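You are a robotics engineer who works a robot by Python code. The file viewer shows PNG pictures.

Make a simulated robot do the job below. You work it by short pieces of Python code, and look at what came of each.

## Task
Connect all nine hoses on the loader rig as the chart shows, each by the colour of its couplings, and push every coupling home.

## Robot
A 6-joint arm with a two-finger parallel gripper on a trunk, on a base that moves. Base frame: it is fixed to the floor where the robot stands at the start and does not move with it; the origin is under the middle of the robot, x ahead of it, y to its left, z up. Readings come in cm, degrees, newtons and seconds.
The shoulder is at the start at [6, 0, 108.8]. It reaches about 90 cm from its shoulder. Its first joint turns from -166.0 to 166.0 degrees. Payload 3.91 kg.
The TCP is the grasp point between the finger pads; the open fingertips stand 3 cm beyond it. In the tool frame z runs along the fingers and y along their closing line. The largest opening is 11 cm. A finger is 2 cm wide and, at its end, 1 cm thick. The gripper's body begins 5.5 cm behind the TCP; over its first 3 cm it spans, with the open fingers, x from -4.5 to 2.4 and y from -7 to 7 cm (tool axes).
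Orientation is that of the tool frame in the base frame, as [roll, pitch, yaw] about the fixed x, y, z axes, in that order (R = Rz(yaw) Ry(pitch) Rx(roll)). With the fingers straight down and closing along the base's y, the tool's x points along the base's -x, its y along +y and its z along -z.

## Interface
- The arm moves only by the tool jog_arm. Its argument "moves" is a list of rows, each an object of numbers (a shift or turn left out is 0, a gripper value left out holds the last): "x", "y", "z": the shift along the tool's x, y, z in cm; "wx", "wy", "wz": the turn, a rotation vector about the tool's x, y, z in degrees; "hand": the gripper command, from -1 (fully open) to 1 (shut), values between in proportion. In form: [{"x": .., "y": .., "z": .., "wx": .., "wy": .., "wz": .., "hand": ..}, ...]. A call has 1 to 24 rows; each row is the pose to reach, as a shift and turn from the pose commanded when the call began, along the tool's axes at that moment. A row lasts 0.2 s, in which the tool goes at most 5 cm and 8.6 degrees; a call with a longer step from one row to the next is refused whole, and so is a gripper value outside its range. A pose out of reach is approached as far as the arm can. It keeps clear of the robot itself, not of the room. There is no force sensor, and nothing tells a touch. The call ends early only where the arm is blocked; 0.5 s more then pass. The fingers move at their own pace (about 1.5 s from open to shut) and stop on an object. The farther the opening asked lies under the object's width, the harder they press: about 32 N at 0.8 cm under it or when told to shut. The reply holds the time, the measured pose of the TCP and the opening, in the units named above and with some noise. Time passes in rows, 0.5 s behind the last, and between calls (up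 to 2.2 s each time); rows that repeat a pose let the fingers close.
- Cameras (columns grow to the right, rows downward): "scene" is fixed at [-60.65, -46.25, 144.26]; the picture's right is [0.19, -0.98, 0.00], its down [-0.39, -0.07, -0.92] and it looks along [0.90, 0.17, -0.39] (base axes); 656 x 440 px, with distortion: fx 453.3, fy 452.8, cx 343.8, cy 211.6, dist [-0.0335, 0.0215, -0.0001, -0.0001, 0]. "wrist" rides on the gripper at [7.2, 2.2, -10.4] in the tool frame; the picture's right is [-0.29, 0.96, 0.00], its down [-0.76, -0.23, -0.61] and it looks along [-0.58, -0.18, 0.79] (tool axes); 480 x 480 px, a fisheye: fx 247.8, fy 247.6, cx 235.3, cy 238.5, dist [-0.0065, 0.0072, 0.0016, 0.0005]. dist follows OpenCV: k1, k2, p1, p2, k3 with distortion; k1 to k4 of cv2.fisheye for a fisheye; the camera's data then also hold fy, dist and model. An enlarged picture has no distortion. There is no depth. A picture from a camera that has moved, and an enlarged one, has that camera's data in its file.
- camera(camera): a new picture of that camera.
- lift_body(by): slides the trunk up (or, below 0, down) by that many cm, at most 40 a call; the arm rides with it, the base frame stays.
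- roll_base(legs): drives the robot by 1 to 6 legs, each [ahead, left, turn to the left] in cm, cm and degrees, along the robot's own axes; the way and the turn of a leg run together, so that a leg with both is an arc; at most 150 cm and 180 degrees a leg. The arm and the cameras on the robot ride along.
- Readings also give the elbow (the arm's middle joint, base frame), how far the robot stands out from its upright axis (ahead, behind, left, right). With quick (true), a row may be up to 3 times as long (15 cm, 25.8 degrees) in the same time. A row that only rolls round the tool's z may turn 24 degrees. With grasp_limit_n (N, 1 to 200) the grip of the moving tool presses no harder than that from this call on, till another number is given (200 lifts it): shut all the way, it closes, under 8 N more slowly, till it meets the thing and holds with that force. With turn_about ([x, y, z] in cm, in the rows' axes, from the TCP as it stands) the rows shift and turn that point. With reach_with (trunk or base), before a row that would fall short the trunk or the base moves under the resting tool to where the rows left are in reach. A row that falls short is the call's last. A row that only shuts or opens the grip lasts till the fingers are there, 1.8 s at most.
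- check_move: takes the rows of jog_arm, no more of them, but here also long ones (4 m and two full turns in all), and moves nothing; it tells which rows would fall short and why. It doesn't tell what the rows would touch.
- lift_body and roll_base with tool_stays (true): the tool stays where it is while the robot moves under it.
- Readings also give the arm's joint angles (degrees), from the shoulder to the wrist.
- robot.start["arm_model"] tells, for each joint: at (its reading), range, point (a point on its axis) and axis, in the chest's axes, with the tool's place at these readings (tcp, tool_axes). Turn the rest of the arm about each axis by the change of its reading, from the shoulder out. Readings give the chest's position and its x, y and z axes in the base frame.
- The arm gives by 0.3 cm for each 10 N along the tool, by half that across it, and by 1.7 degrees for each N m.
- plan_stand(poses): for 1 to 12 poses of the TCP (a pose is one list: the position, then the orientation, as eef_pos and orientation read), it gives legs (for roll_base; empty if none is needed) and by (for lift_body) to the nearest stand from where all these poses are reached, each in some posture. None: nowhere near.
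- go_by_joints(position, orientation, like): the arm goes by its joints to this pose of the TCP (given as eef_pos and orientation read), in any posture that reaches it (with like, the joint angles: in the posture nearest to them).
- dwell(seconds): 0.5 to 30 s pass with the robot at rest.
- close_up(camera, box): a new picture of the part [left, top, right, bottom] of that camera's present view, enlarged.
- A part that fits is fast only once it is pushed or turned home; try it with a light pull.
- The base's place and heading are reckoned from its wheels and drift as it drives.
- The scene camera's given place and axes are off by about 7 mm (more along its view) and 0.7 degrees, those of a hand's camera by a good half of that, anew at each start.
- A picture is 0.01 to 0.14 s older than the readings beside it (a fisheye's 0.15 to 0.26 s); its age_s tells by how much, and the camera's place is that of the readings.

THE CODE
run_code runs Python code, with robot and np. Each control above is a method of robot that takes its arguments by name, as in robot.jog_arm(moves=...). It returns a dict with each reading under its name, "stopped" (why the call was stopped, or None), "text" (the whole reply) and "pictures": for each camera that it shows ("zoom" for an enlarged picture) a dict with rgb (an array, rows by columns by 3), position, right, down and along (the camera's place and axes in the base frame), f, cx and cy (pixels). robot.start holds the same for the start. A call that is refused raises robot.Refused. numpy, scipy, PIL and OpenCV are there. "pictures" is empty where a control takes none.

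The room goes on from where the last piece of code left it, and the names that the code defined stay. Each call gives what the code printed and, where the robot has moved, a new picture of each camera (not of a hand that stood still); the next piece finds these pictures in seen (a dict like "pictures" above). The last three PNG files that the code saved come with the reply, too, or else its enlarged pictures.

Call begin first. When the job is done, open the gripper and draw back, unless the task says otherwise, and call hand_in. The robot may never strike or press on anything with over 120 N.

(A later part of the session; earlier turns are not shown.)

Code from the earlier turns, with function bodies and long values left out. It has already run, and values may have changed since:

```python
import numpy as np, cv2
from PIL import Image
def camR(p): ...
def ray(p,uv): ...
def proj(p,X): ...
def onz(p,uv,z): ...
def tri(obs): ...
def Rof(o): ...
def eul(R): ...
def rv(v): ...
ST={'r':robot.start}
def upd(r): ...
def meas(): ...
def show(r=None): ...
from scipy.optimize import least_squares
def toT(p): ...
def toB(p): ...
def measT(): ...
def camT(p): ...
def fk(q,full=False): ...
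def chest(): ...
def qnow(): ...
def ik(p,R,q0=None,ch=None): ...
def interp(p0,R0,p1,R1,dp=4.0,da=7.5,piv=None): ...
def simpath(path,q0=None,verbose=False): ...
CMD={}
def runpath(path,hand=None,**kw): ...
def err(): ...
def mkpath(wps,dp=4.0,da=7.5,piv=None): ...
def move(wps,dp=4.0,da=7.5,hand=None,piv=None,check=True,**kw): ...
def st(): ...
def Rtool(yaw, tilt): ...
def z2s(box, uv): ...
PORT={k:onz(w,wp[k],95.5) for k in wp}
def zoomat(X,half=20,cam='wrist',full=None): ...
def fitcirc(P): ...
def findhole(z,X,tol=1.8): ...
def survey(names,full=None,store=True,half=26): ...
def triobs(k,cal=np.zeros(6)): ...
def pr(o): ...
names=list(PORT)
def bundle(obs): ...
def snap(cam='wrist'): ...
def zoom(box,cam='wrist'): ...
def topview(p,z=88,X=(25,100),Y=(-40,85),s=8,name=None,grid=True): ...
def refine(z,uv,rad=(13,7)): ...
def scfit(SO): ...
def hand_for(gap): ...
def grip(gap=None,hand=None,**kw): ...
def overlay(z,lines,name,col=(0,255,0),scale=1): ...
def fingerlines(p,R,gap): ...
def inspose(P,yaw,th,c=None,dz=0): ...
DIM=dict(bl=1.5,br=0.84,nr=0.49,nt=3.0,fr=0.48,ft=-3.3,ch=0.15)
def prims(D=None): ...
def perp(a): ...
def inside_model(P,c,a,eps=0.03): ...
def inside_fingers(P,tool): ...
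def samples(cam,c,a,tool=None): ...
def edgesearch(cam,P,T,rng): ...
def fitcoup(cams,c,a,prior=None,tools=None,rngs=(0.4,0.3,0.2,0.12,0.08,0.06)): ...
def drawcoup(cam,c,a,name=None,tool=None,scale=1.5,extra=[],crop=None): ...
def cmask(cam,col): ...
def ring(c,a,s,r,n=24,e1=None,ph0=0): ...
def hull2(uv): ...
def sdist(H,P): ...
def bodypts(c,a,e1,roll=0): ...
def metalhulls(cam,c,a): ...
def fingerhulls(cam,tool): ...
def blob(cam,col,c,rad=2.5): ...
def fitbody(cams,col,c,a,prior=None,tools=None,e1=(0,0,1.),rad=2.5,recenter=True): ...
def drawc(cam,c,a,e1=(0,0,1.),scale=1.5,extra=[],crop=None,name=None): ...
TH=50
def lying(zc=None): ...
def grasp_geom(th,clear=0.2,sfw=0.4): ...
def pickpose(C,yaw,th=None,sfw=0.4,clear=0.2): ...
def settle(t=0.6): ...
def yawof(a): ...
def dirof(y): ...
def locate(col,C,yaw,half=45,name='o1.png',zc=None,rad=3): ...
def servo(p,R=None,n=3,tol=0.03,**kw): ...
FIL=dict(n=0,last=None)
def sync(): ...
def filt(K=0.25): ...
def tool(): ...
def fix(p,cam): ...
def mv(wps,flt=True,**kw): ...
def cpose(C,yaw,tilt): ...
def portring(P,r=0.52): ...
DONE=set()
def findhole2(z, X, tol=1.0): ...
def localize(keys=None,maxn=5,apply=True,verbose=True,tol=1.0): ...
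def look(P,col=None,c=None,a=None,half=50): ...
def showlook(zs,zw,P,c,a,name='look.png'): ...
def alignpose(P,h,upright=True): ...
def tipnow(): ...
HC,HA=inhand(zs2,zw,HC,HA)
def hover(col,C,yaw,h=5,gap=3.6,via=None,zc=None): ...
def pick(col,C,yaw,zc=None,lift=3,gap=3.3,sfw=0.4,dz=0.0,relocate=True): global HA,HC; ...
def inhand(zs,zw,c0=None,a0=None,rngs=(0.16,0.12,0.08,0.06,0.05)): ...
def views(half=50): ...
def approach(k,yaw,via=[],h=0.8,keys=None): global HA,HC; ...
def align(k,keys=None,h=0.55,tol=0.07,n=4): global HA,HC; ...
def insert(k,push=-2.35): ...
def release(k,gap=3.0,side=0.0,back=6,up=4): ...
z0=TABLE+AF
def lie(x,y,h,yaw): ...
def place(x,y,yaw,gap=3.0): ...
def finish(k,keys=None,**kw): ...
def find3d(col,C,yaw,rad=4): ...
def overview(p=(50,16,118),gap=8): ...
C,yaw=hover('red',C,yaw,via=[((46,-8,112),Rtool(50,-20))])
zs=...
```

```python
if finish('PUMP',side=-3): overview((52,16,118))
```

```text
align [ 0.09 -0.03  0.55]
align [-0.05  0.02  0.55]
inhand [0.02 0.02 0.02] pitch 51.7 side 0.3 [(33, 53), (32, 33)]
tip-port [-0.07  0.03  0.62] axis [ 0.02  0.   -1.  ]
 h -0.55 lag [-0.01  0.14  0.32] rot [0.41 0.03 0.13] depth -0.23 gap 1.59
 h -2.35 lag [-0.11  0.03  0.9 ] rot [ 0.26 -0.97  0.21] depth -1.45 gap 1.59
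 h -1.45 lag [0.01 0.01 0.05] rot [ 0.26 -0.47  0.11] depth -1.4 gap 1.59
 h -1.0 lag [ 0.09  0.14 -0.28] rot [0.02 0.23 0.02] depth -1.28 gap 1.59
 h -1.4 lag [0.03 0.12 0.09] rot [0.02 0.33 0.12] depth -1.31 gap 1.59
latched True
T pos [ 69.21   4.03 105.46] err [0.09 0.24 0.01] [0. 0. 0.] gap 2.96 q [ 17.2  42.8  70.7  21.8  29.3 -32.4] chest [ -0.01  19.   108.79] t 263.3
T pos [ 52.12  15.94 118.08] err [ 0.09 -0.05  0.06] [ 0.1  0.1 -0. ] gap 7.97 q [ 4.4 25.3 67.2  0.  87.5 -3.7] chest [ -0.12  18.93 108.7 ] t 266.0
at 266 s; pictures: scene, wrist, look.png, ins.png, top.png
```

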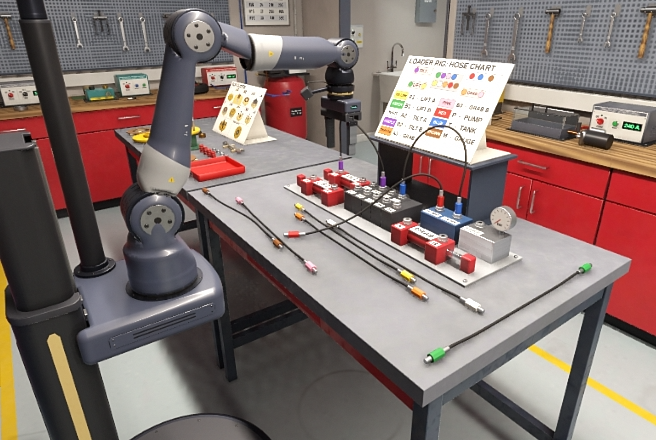

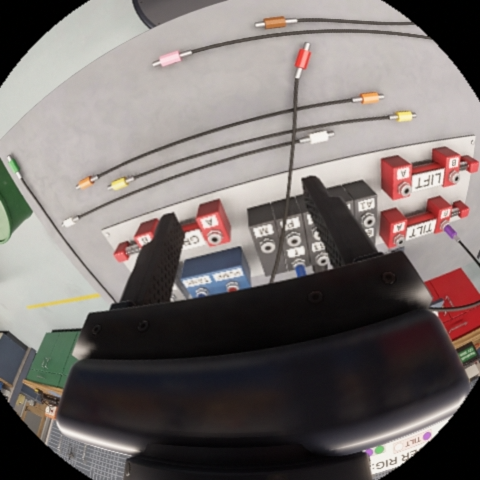

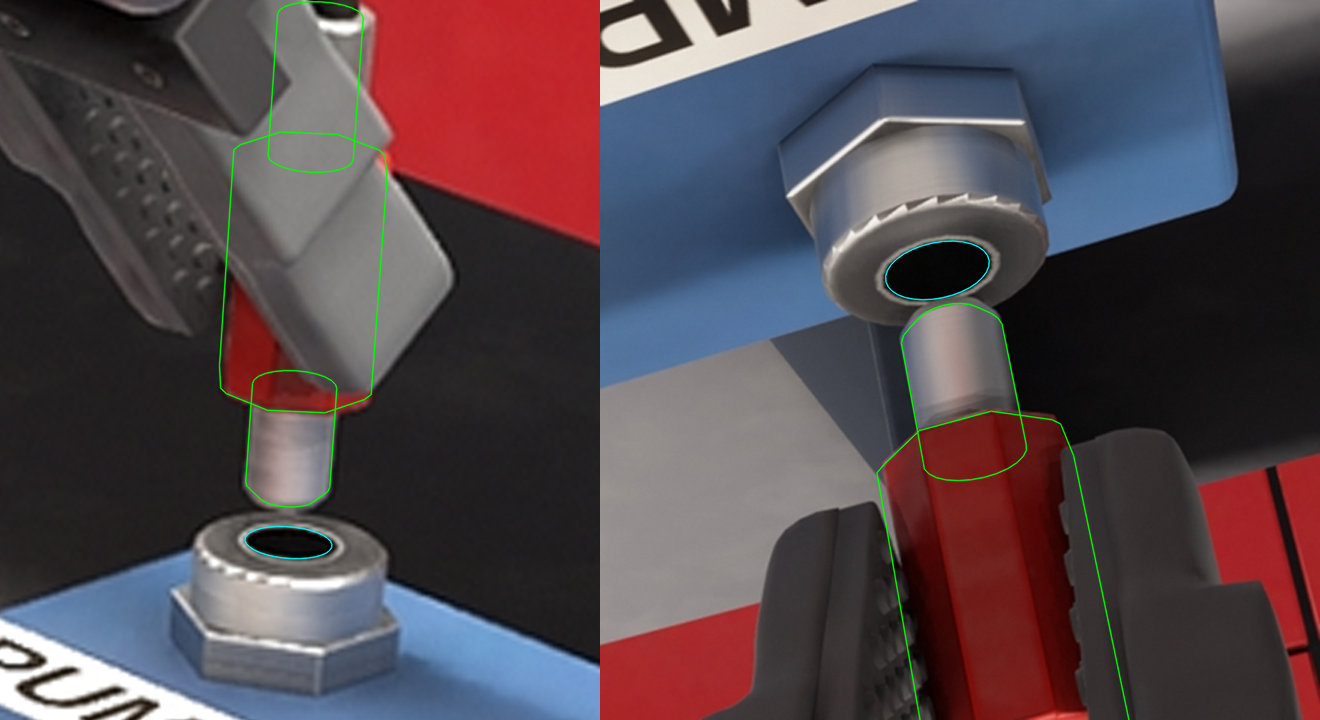

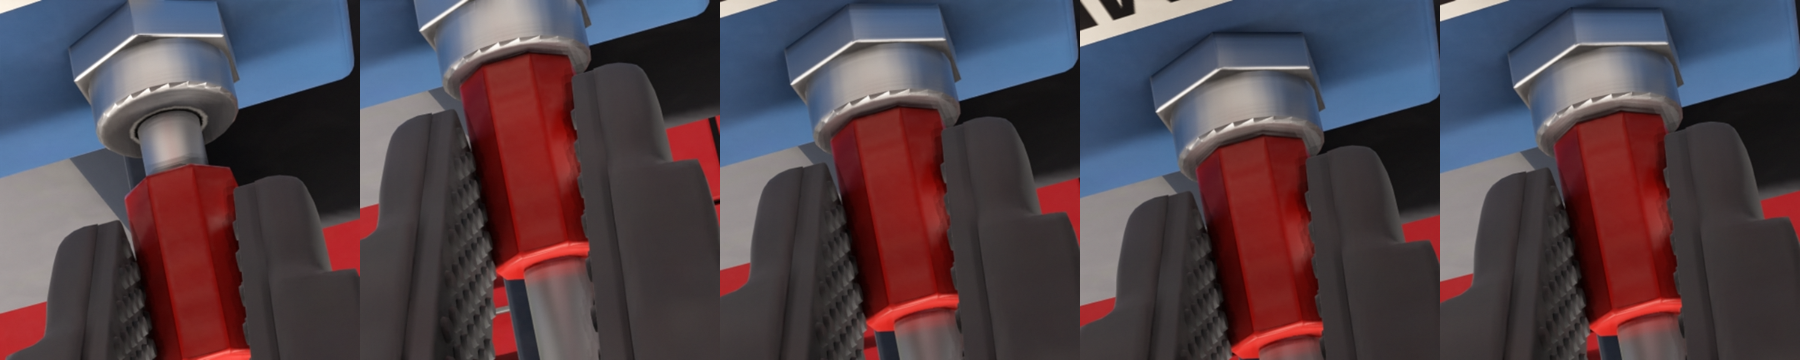

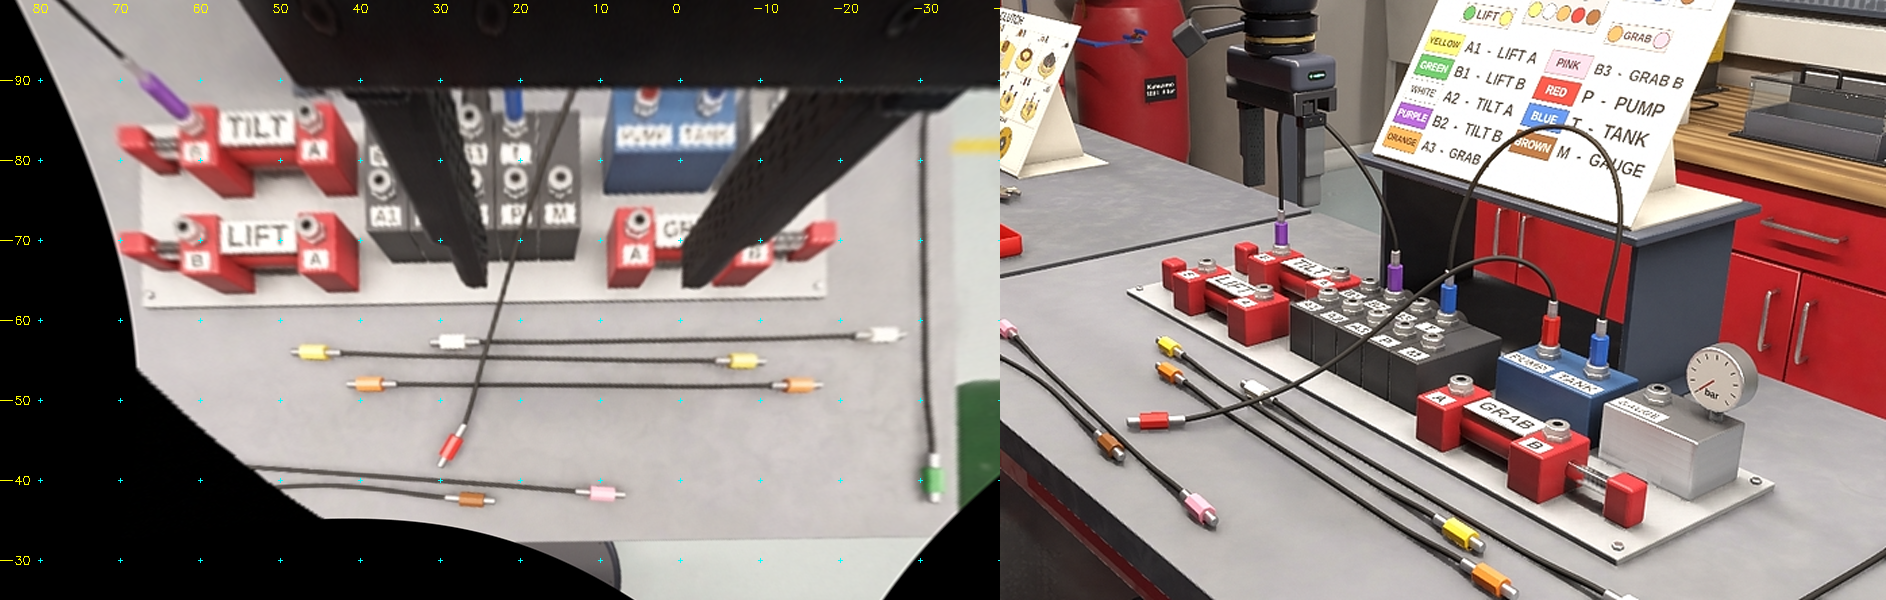

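```python
def approach(k,yaw,via=[],h=1.5,keys=None,pre=2):
    global HC,HA
    P=PORT[k]; t=90-TH
    wps=via+[cpose(P+[0,0,7.0]-dirof(yaw)*pre,yaw,t),cpose(P+[0,0,DIM['nt']+h],yaw,t)]
    w_,j_,qs=simpath(mkpath(wps+[cpose(P+[0,0,0.5],yaw,t)])); print('sim',round(w_,2),round(j_,1),qs[-1],qs.min(0),qs.max(0))
    mv(wps,dp=2.0,da=5); settle(); localize(keys,maxn=4); st()
    zs,zw=views(); HC,HA=inhand(zs,zw,HC,HA); showlook(zs,zw,P,HC,HA)
    return zs,zw
def align(k,keys=None,h=0.6,tol=0.07,n=5):
    P=PORT[k]
    for i in range(n):
        mv([alignpose(P,h,upright=(i==0))],dp=1,flt=False); settle(0.5); localize(keys,maxn=4,verbose=False,tol=0.6)
        e=tipnow()-P; print('align',e)
        if np.linalg.norm(e[:2])<tol: break
    zs,zw=views(); showlook(zs,zw,P,HC,HA)
    return np.linalg.norm((tipnow()-P)[:2])
C=np.array([44.3,28.5,z0]);yaw=151
C,yaw=hover('red',C,yaw,gap=3.3)
pick('red',C,yaw,gap=3.1)
if 1.45<ST['r']['finger_gap']<1.75:
    mv([cpose((46,29,100),-29,-25),cpose((53,27,104),-22,15),cpose((62,24,105),-10,40)],dp=2.5,da=6); st()
    zs,zw=approach('P',-10)
```

```text
sim 0.0 4.8 [-0.58 61.89 69.64 22.65 93.96 22.11] [-0.59 27.85 67.09  1.4  91.14  1.12] [  3.02  61.89  69.64  23.42 104.88  26.81]
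T pos [46.68 27.16 95.79] err [-0.13  0.06  0.03] [-0.09 -0.29  0.02] gap 3.26 q [ 0.  57.2 68.4 22.4 99.9 24.1] chest [ -0.08  18.94 108.7 ] t 269.3
red at [44.51 28.58 88.75] yaw 151.0 [0.027]
red at [44.43 28.67 88.75] yaw 151.0 [0.028]
T pos [46.13 27.98 90.82] err [0.   0.19 0.04] [0. 0. 0.] gap 3.09 q [-0.7 61.8 69.9 22.8 93.5 21.8] chest [ -0.07  18.95 108.7 ] t 271.7
gap 1.56
T pos [46.25 27.73 93.95] err [ 0.1  -0.05  0.13] [0. 0. 0.] gap 1.56 q [-0.6 58.4 70.1 22.9 96.5 23. ] chest [ -0.08  18.94 108.7 ] t 274.2
T pos [ 60.    24.45 106.9 ] err [-0.01  0.13 -0.03] [0. 0. 0.] gap 1.55 q [-10.1  27.9  92.9 -33.5  24.8  47.1] chest [ -0.12  18.96 108.7 ] t 278.1
sim 0.0 5.9 [ -3.75  47.26  76.21 -28.31  19.55  37.93] [ -8.    31.52  74.79 -29.6   19.55  31.75] [ -3.75  47.26  88.04 -22.3   25.76  41.67]
localize [-0.2  -0.07 -0.1 ] sd [0.05 0.02 0.03] [('A3', 0.01, 0.55), ('A2', 0.01, 0.54), ('P', 0.01, 0.55), ('M', 0.01, 0.55)]
T pos [ 69.59  20.2  102.73] err [ 0.04 -0.1   0.09] [0. 0. 0.] gap 1.55 q [ -3.5  43.3  75.8 -23.2  23.3  32.6] chest [ -0.09  18.94 108.7 ] t 280.6
inhand [ 0.05  0.02 -0.06] pitch 49.1 side 0.3 [(32, 53), (32, 45)]
tip-port [-0.35 -0.09  1.4 ] axis [-0.01  0.01 -1.  ]
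at 281 s; pictures: scene, wrist, o1.png, pick.png, look.png
```

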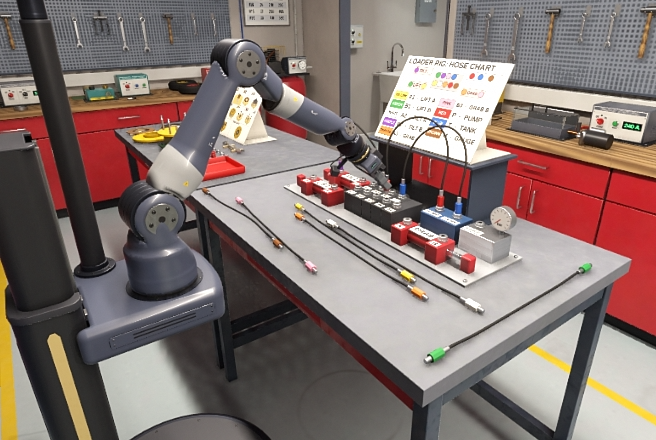

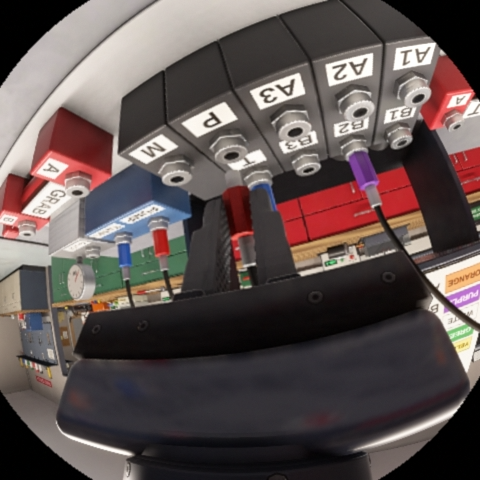

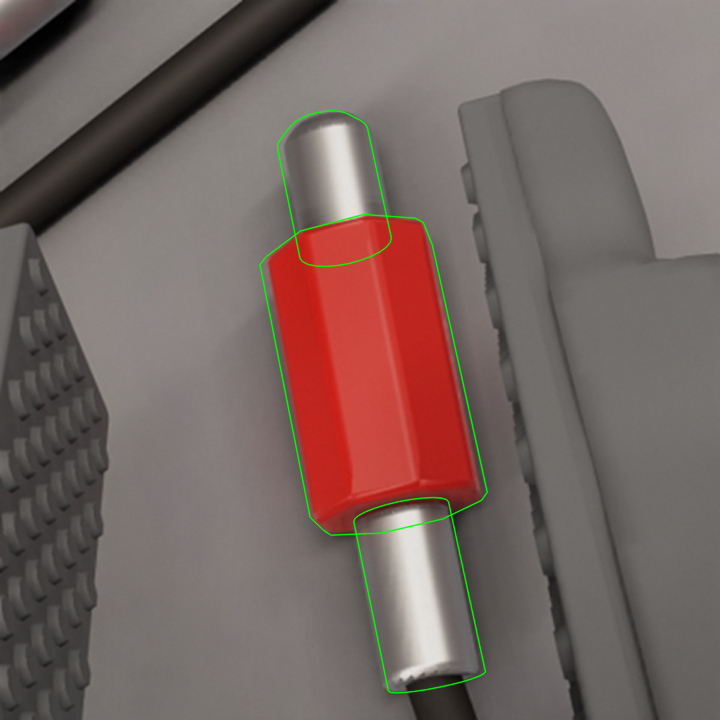

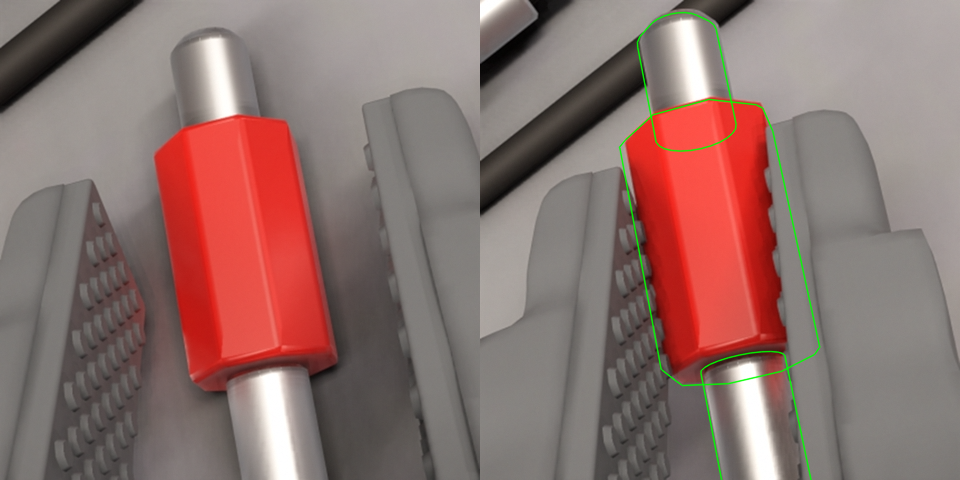

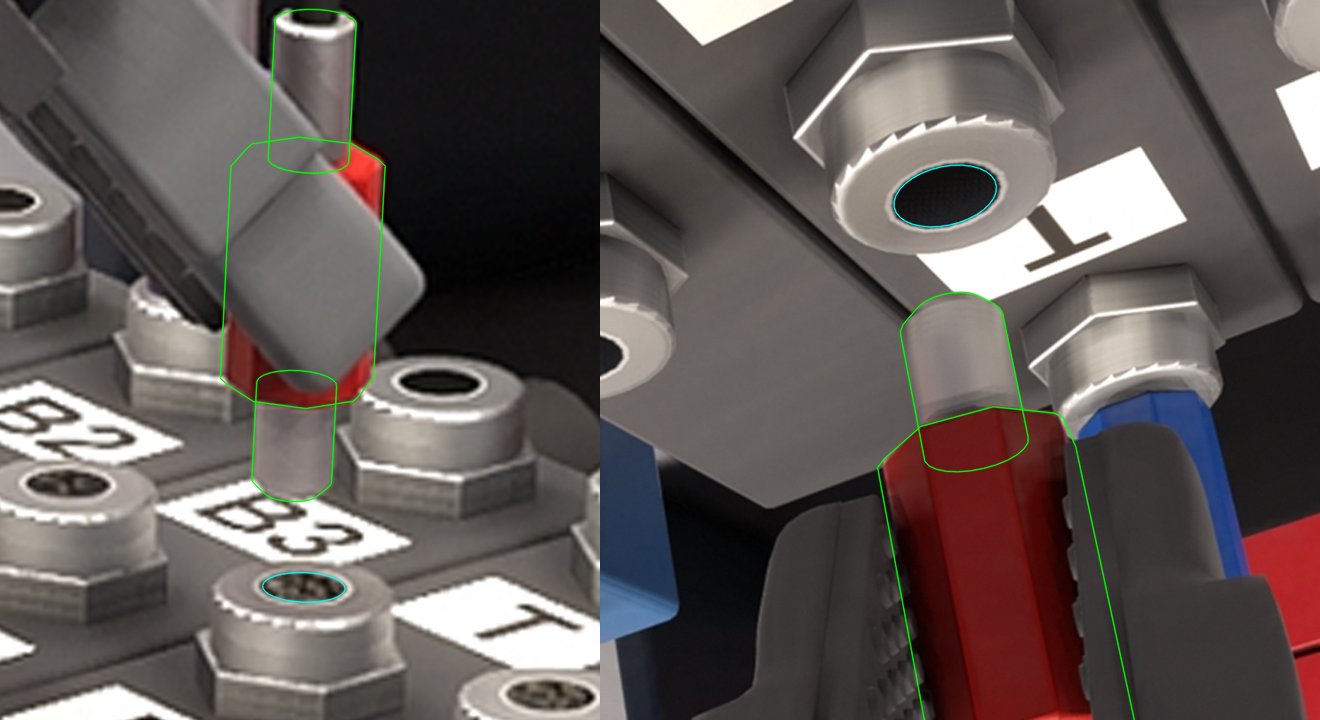

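```python
if finish('P'): overview((50,30,118))
```

```text
align [0.02 0.03 0.52]
tip-port [0.02 0.03 0.52] axis [-0.01  0.   -1.  ]
 h -0.55 lag [0.07 0.15 0.18] rot [0.16 0.33 0.11] depth -0.37 gap 1.55
 h -2.35 lag [-0.04  0.06  0.9 ] rot [ 0.19 -0.39  0.14] depth -1.45 gap 1.55
 h -1.45 lag [0.09 0.05 0.05] rot [0.2  0.53 0.11] depth -1.4 gap 1.55
 h -1.0 lag [ 0.12 -0.01 -0.3 ] rot [ 0.26  1.33 -0.06] depth -1.3 gap 1.55
 h -1.4 lag [ 0.04 -0.01  0.06] rot [ 0.31  1.12 -0.09] depth -1.34 gap 1.55
latched True
T pos [ 61.01  22.11 105.42] err [ 0.16 -0.02  0.04] [0. 0. 0.] gap 3.02 q [ -6.8  30.   93.1 -34.5  20.7  46.1] chest [ -0.07  19.03 108.77] t 292.5
T pos [ 50.04  29.8  118.01] err [ 0.03 -0.14  0.  ] [0. 0. 0.] gap 8.0 q [-13.   23.8  69.3   0.1  86.7  13.1] chest [ -0.09  19.04 108.77] t 295.4
at 295 s; pictures: scene, wrist, look.png, ins.png, top.png
```

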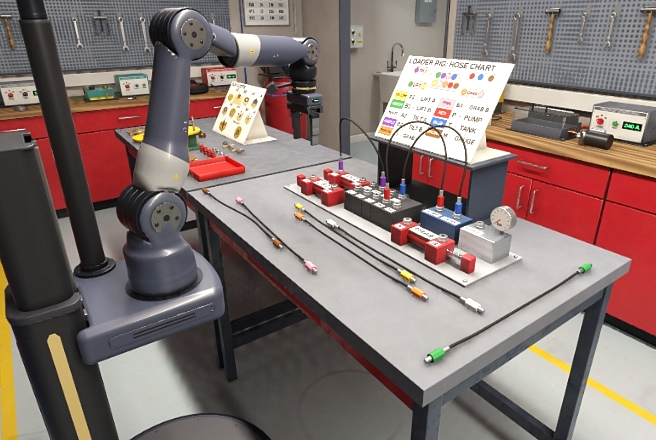

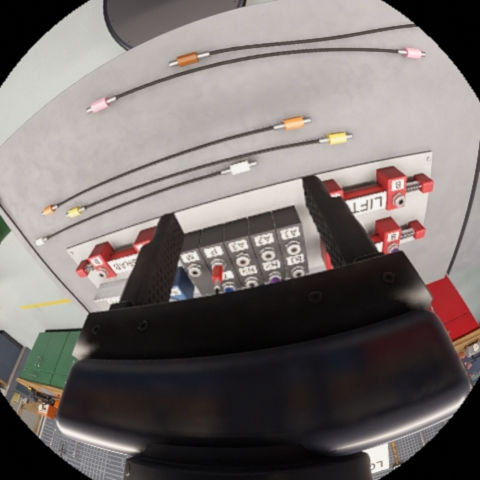

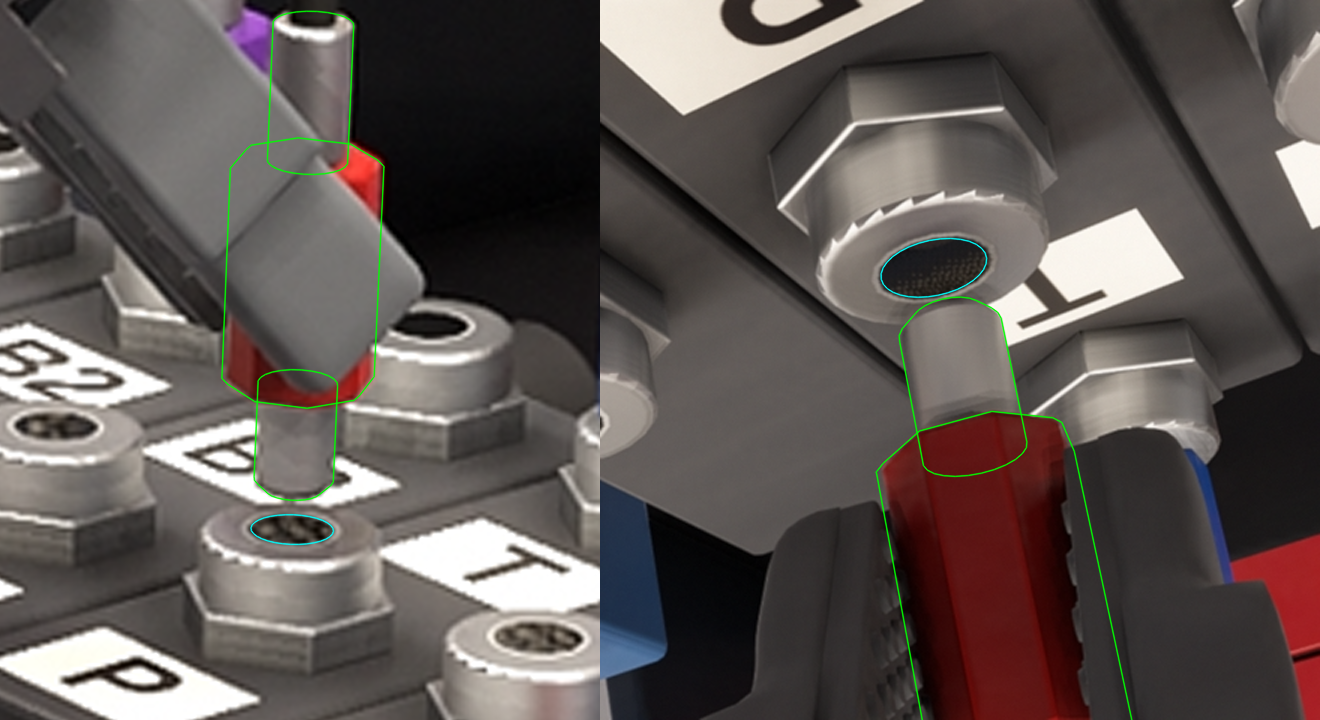

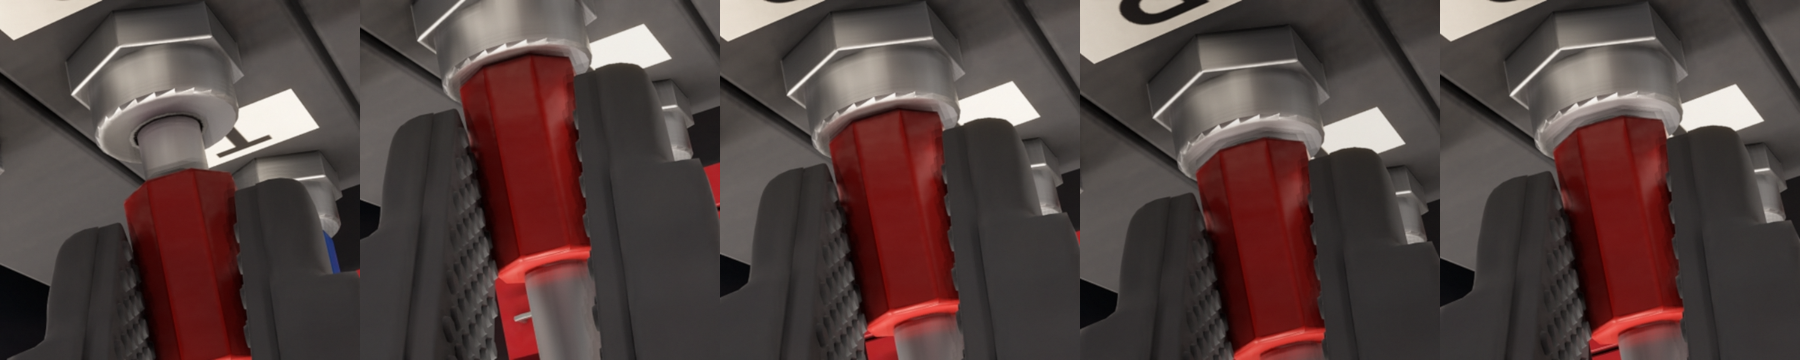

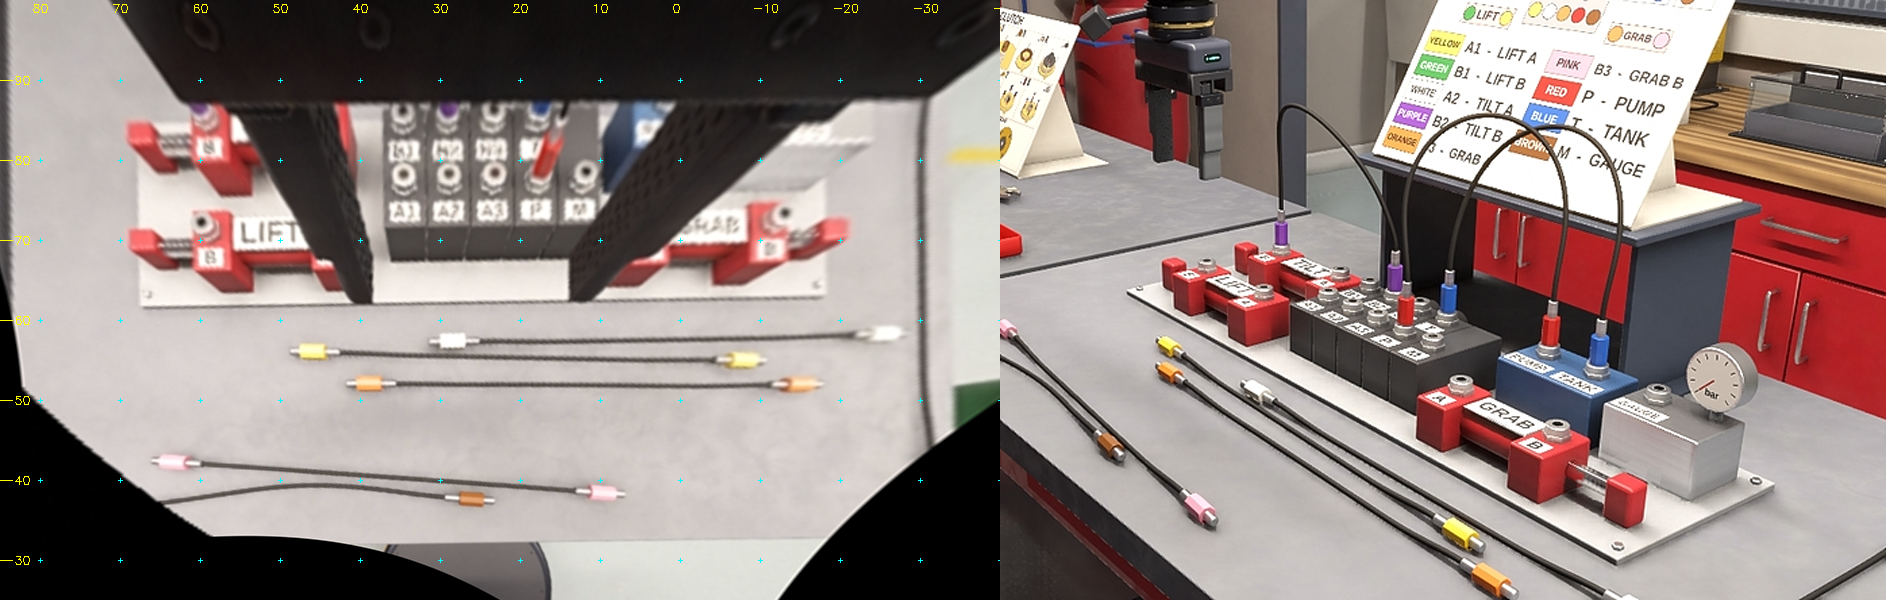

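```python
C=np.array([38.5,9.6,z0]);yaw=-93
C,yaw=hover('pink',C,yaw,via=[((42,18,112),Rtool(50,-20))],gap=3.3)
pick('pink',C,yaw,gap=3.1)
if 1.45<ST['r']['finger_gap']<1.75:
    mv([lie(43,7,4,-85),lie(46,-2,4,-85),lie(46.5,-21,3,-90)],dp=2)
    place(46.5,-22.5,-90)
    mv([((44,0,114),Rtool(45,-20))])
    overview((48,26,118))
```

```text
sim 0.0 7.2 [-13.22  46.3  110.9  -58.35  59.53 -25.46] [-14.8   19.89  71.11 -58.35  59.53 -45.95] [ -5.6   46.3  111.11  -0.55  89.62   6.19]
T pos [38.9  12.42 96.02] err [ 0.18 -0.09  0.2 ] [ 0.2  -0.01 -0.  ] gap 3.27 q [-14.4  37.6 110.7 -53.5  65.1 -33.6] chest [ -0.09  19.04 108.77] t 299.9
pink at [38.35  9.96 88.75] yaw -92.4 [0.038]
pink at [38.45  9.9  88.75] yaw -91.8 [0.083]
T pos [38.37 11.66 90.88] err [-0.1  -0.13  0.09] [0. 0. 0.] gap 3.14 q [-13.5  45.7 112.1 -59.5  58.6 -25.2] chest [ -0.08  19.03 108.77] t 302.4
gap 1.61
T pos [38.33 11.67 93.88] err [-0.11 -0.09  0.07] [0. 0. 0.] gap 1.61 q [-13.6  40.3 112.6 -57.   61.1 -29.9] chest [ -0.05  19.01 108.87] t 304.7
T pos [ 47.75  25.88 117.75] err [-0.19 -0.09 -0.19] [ 0.1 -0.  -0. ] gap 7.97 q [-8.8 19.2 75.9  0.1 84.9  9.6] chest [  0.    18.99 108.84] t 318.0
at 318 s; pictures: scene, wrist, o1.png, pick.png, top.png
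```

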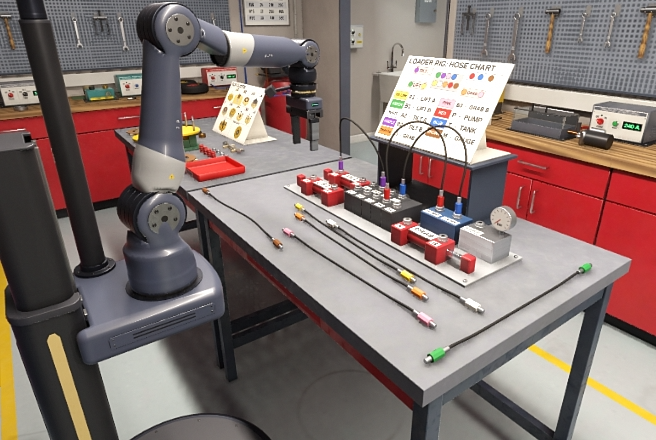

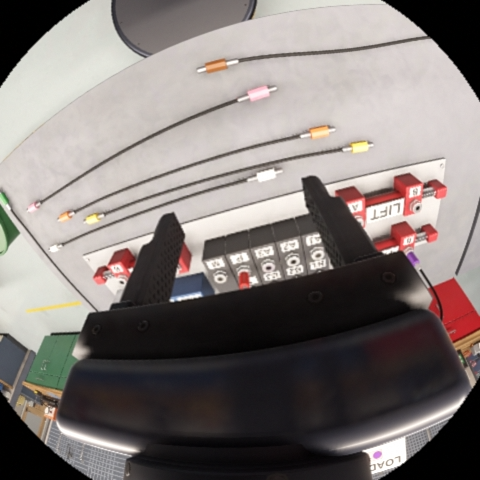

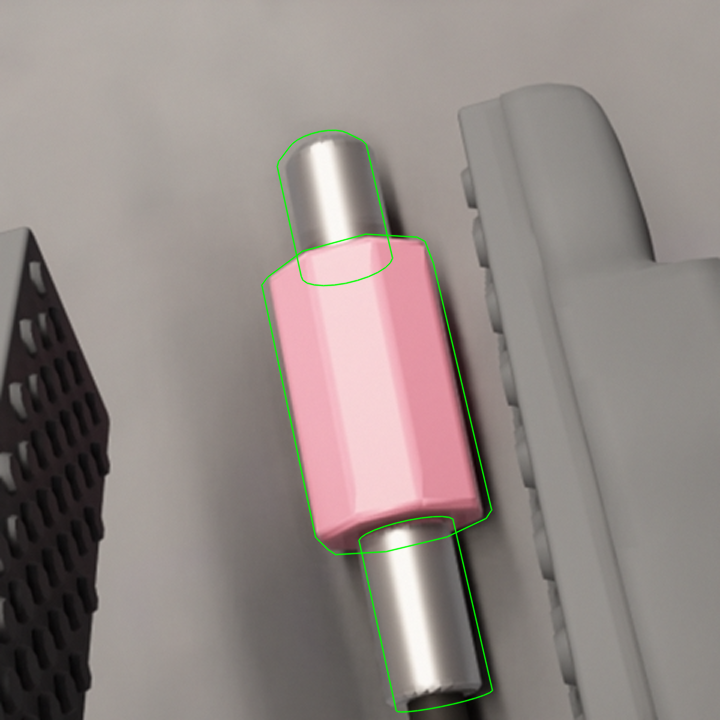

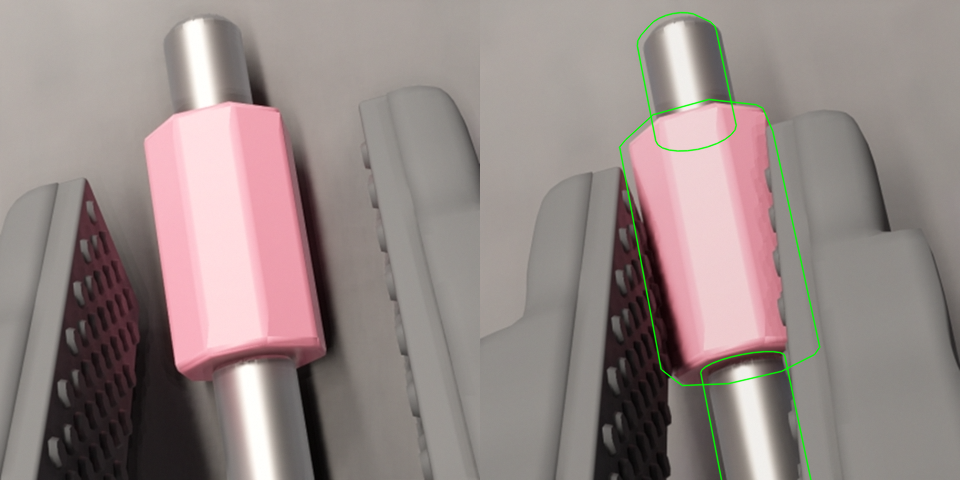

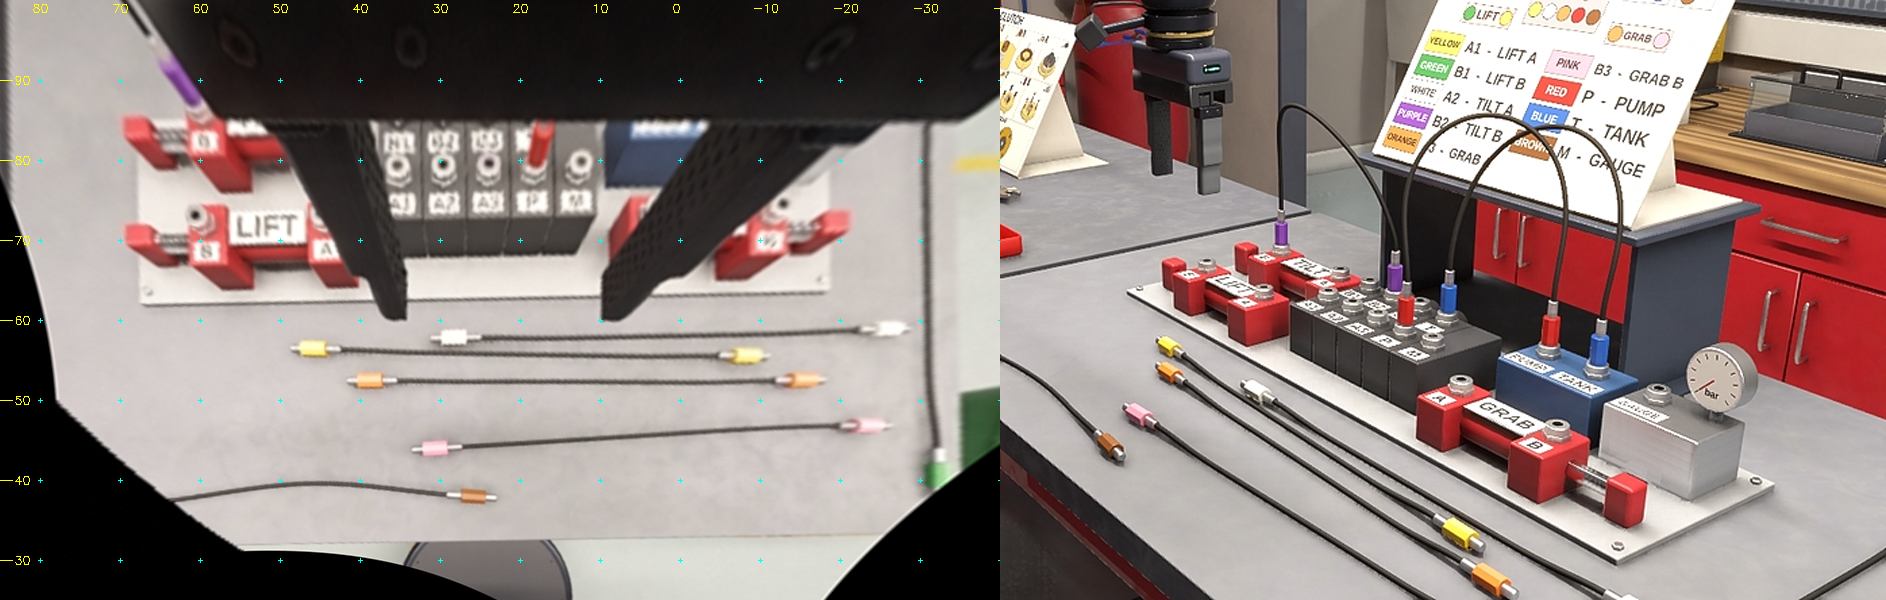

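```python
C=np.array([37.9,25.8,z0]);yaw=-93
C,yaw=hover('brown',C,yaw,via=[((42,28,112),Rtool(50,-20))],gap=3.3)
pick('brown',C,yaw,gap=3.1)
if 1.45<ST['r']['finger_gap']<1.75:
    mv([lie(39,18,4,-90),lie(39.5,-10,5,-90),lie(40,-30,9,-90),lie(41,-42,11,-88)],dp=2.2); st()
    sc=snap('scene')
```

```text
sim 0.0 5.1 [-36.16  50.54  98.46 -38.17  72.6  -24.5 ] [-37.23  19.89  75.92 -38.17  72.6  -34.15] [-9.87 50.54 98.46 -0.79 91.25  4.54]
T pos [38.09 28.69 95.98] err [ 0.03 -0.03  0.16] [0. 0. 0.] gap 3.39 q [-37.   43.4  97.7 -36.5  78.9 -28.9] chest [  0.01  19.04 108.84] t 323.0
brown at [37.55 25.93 88.75] yaw -91.6 [0.037]
brown at [37.67 25.9  88.75] yaw -91.2 [0.05]
T pos [37.74 27.84 90.82] err [0.02 0.01 0.04] [0. 0. 0.] gap 3.06 q [-36.7  50.   99.5 -38.9  71.8 -25.1] chest [  0.01  19.04 108.84] t 325.8
gap 1.6
T pos [37.64 27.89 93.87] err [-0.06  0.04  0.07] [0. 0. 0.] gap 1.6 q [-36.7  45.5 100.1 -38.2  75.  -27.7] chest [  0.01  19.04 108.84] t 327.7
T pos [ 41.02 -40.16 101.57] err [ 0.06 -0.07 -0.15] [0. 0. 0.] gap 1.6 q [  52.2   52.8   65.3  -58.2   31.9 -100.5] chest [ -0.06  18.91 108.85] t 335.8
at 336 s; pictures: scene, wrist, o1.png, pick.png
```

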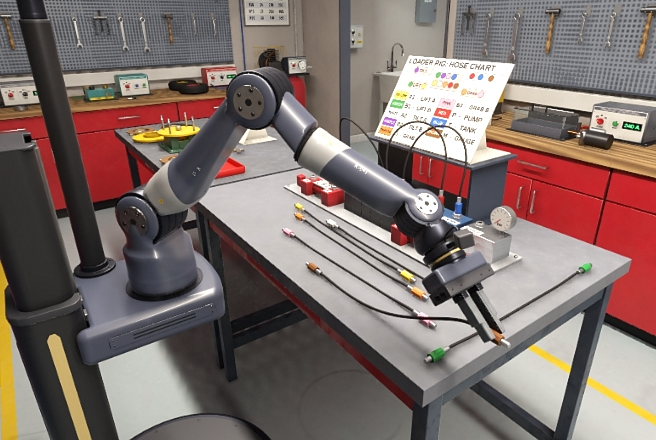

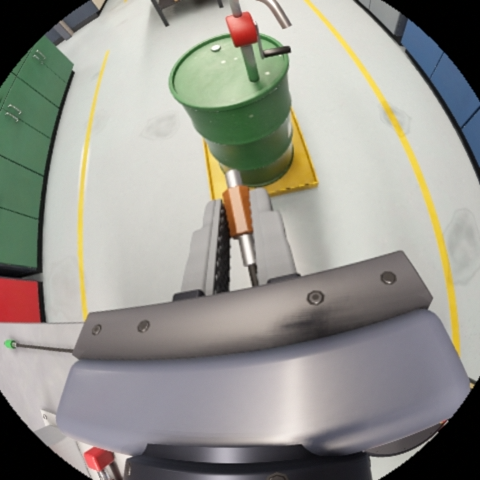

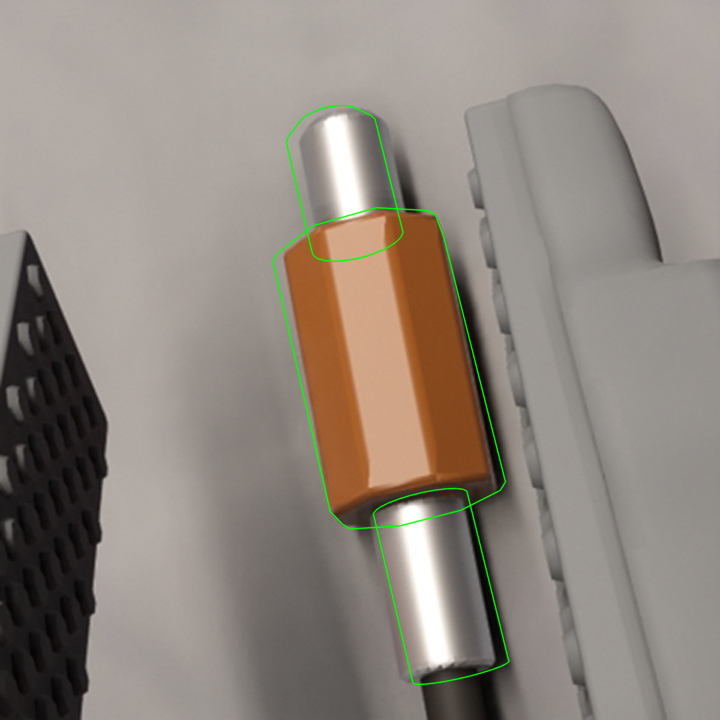

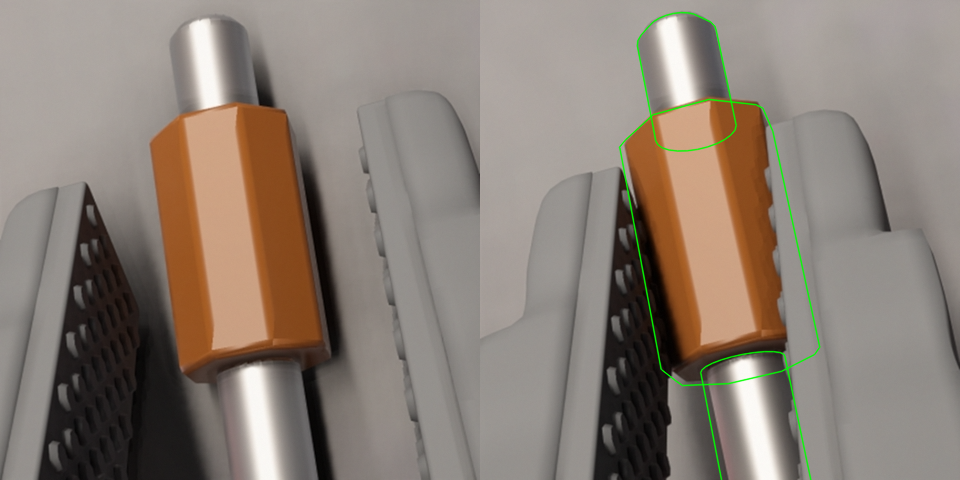

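```python
mv([cpose((46,-34,104),75,-25),cpose((57,-24,106),30,15),cpose((68,-13,106),5,40)],dp=2.5,da=6); st()
zs,zw=approach('GAUGE',0)
zs=zoom([250,80,550,300],'scene'); Image.fromarray(zs['rgb']).save('o1.png')
```

```text
T pos [ 66.1  -13.18 108.14] err [0.07 0.05 0.15] [0. 0. 0.] gap 1.6 q [ 35.8  49.4  54.3  33.2  49.  -56.5] chest [ -0.02  18.95 108.85] t 340.5
sim 0.0 6.0 [ 24.66  69.36  32.52  22.68  42.88 -35.99] [ 24.65  51.92  30.41  21.01  42.88 -51.71] [ 33.08  69.36  51.1   31.02  47.5  -33.62]
localize [-0.05 -0.11 -0.05] sd [0.25 0.05 0.16] [('GAUGE', 0.0, 0.55)]
T pos [ 78.78  -7.8  102.56] err [ 0.08  0.08 -0.1 ] [-0.08 -0.   -0.16] gap 1.6 q [ 24.7  66.8  31.2  21.4  46.2 -34.1] chest [  0.07  19.04 108.77] t 344.3
inhand [ 0.01 -0.01  0.18] pitch 51.2 side -0.1 [(34, 53), (30, 34)]
tip-port [ 0.16 -0.17  1.27] axis [ 0.03 -0.01 -1.  ]
at 344 s; pictures: scene, wrist, look.png, o1.png
```

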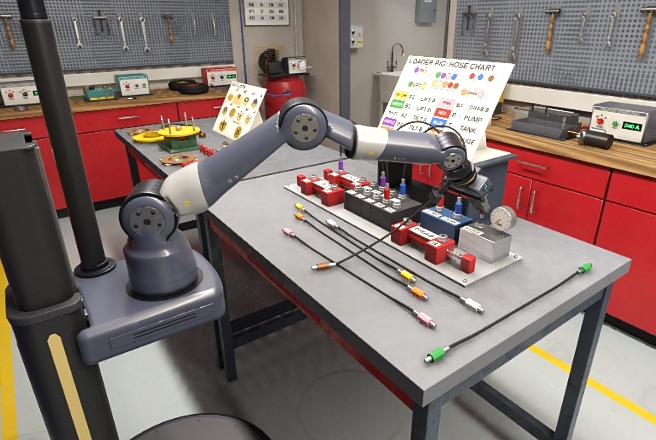

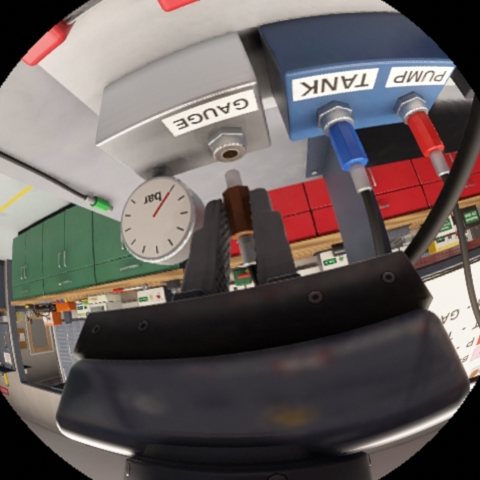

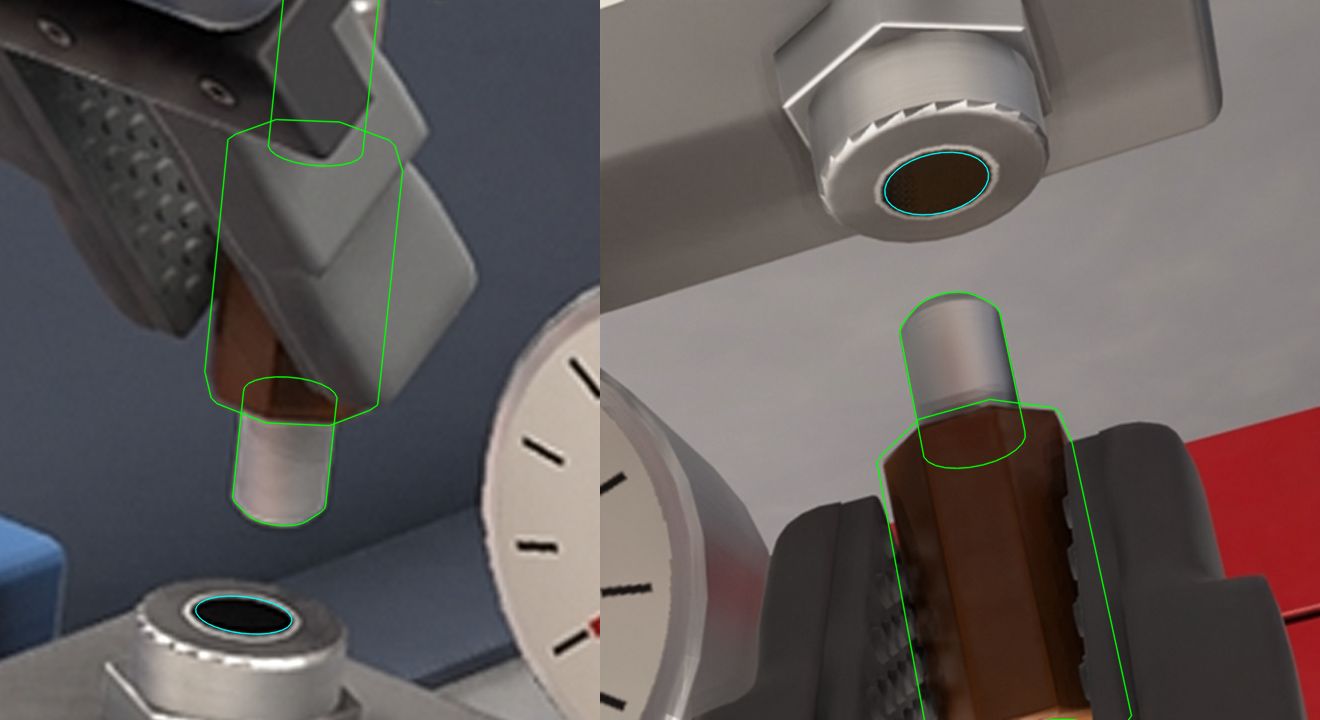

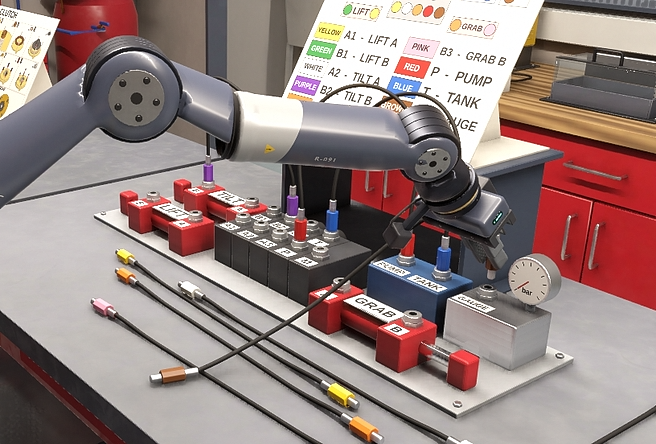

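```python
def scene_constraint():
    p,R,g=tool();c=p+R@HC;a=R@HA
    zs=zoomat(c+a*2.2,37,'scene')
    v=c-zs['position'];v/=np.linalg.norm(v);e1=np.cross(v,[0,0,1.]);e1/=np.linalg.norm(e1);e2=np.cross(e1,v)
    d=np.zeros(2)
    for rng in(0.18,0.12,0.08,0.06):
        cc=c+e1*d[0]+e2*d[1]
        P_,T_,S_=samples(zs,cc,a,(p+cc-c,R,g)); k=(S_[:,4]!=0)
        if k.sum()<6: return None
        P_,T_=P_[k],T_[k]
        e,n,wt,sc_=edgesearch(zs,P_,T_,rng)
        def f(x):
            r_=((proj(zs,P_+e1*x[0]+e2*x[1])-e)*n).sum(1)/sc_;kk=rng*0.3
            return np.r_[np.sign(r_)*np.sqrt(np.log1p((r_/kk)**2))*kk/0.04*wt,x/0.5]
        s=least_squares(f,np.zeros(2));d=d+s.x
    r_=((proj(zs,P_+e1*s.x[0]+e2*s.x[1])-e)*n).sum(1)/sc_;good=((np.abs(r_)<0.05)&(wt>0.2)).sum()
    return e1,e2,d,good,len(r_)
def localize(keys=None,maxn=5,apply=True,verbose=True,tol=1.0,scene=False):
    full=snap();o=full['position'];cand=[]
    for k in (keys or names):
        if k in DONE: continue
        uv=proj(full,PORT[k]);d=PORT[k]-o;el=np.degrees(np.arcsin(-d[2]/np.linalg.norm(d)))
        if np.hypot(uv[0]-235,uv[1]-238)<212 and uv[1]<285 and el>15 and (d@full['along'])/np.linalg.norm(d)>0.55: cand.append((np.linalg.norm(d),k))
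    A=np.eye(3)/0.2**2;b=np.zeros(3);used=[]
    for dist,k in sorted(cand):
        if len(used)>=maxn: break
        z=zoomat(PORT[k],float(np.clip(248*2.3/dist,24,60)),full=full);h=findhole2(z,PORT[k],tol)
        if h is None: continue
        d=h[0]-o;L=np.linalg.norm(d);d/=L;M=(np.eye(3)-np.outer(d,d))/(0.015+0.001*L)**2
        A+=M;b+=M@(PORT[k]-h[0]);used.append((k,h,d))
    if not used: print('no holes');return None
    if scene and np.sqrt(np.diag(np.linalg.inv(A))).max()>0.06:
        sc_=scene_constraint()
        if sc_ is not None:
            e1,e2,d,good,n=sc_;print('  scene',d,good,n)
            if good>=0.55*n:
                A+=np.outer(e1,e1)/0.03**2+np.outer(e2,e2)/0.08**2;b+=e1*d[0]/0.03**2+e2*d[1]/0.08**2
    dl=np.linalg.solve(A,b)
    if verbose: print('localize',dl,'sd',np.sqrt(np.diag(np.linalg.inv(A))),[(k,round(float(np.linalg.norm(np.cross(PORT[k]-h[0]-dl,d))),2),round(float(h[1]),2)) for k,h,d in used])
    if apply: CMD['p']=CMD['p']+dl;FIL['n']=20
    return dl
def align(k,keys=None,h=0.7,tol=0.07,n=5):
    P=PORT[k]
    for i in range(n):
        mv([alignpose(P,h,upright=(i==0))],dp=1,flt=False); settle(0.5); localize(keys,maxn=4,verbose=True,tol=0.6,scene=True)
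        e=tipnow()-P; print('align',e)
        if np.linalg.norm(e[:2])<tol: break
    zs,zw=views(); showlook(zs,zw,P,HC,HA)
    return np.linalg.norm((tipnow()-P)[:2])
print(align('GAUGE'))
```

```text
scene [0.07 0.13] 23 23
localize [ 0.06 -0.04  0.14] sd [0.05 0.03 0.04] [('GAUGE', 0.01, 0.54)]
align [ 0.06 -0.03  0.84]
tip-port [ 0.06 -0.03  0.84] axis [-0.  0. -1.]
0.06551312541170541
at 345 s; pictures: scene, wrist, look.png
```

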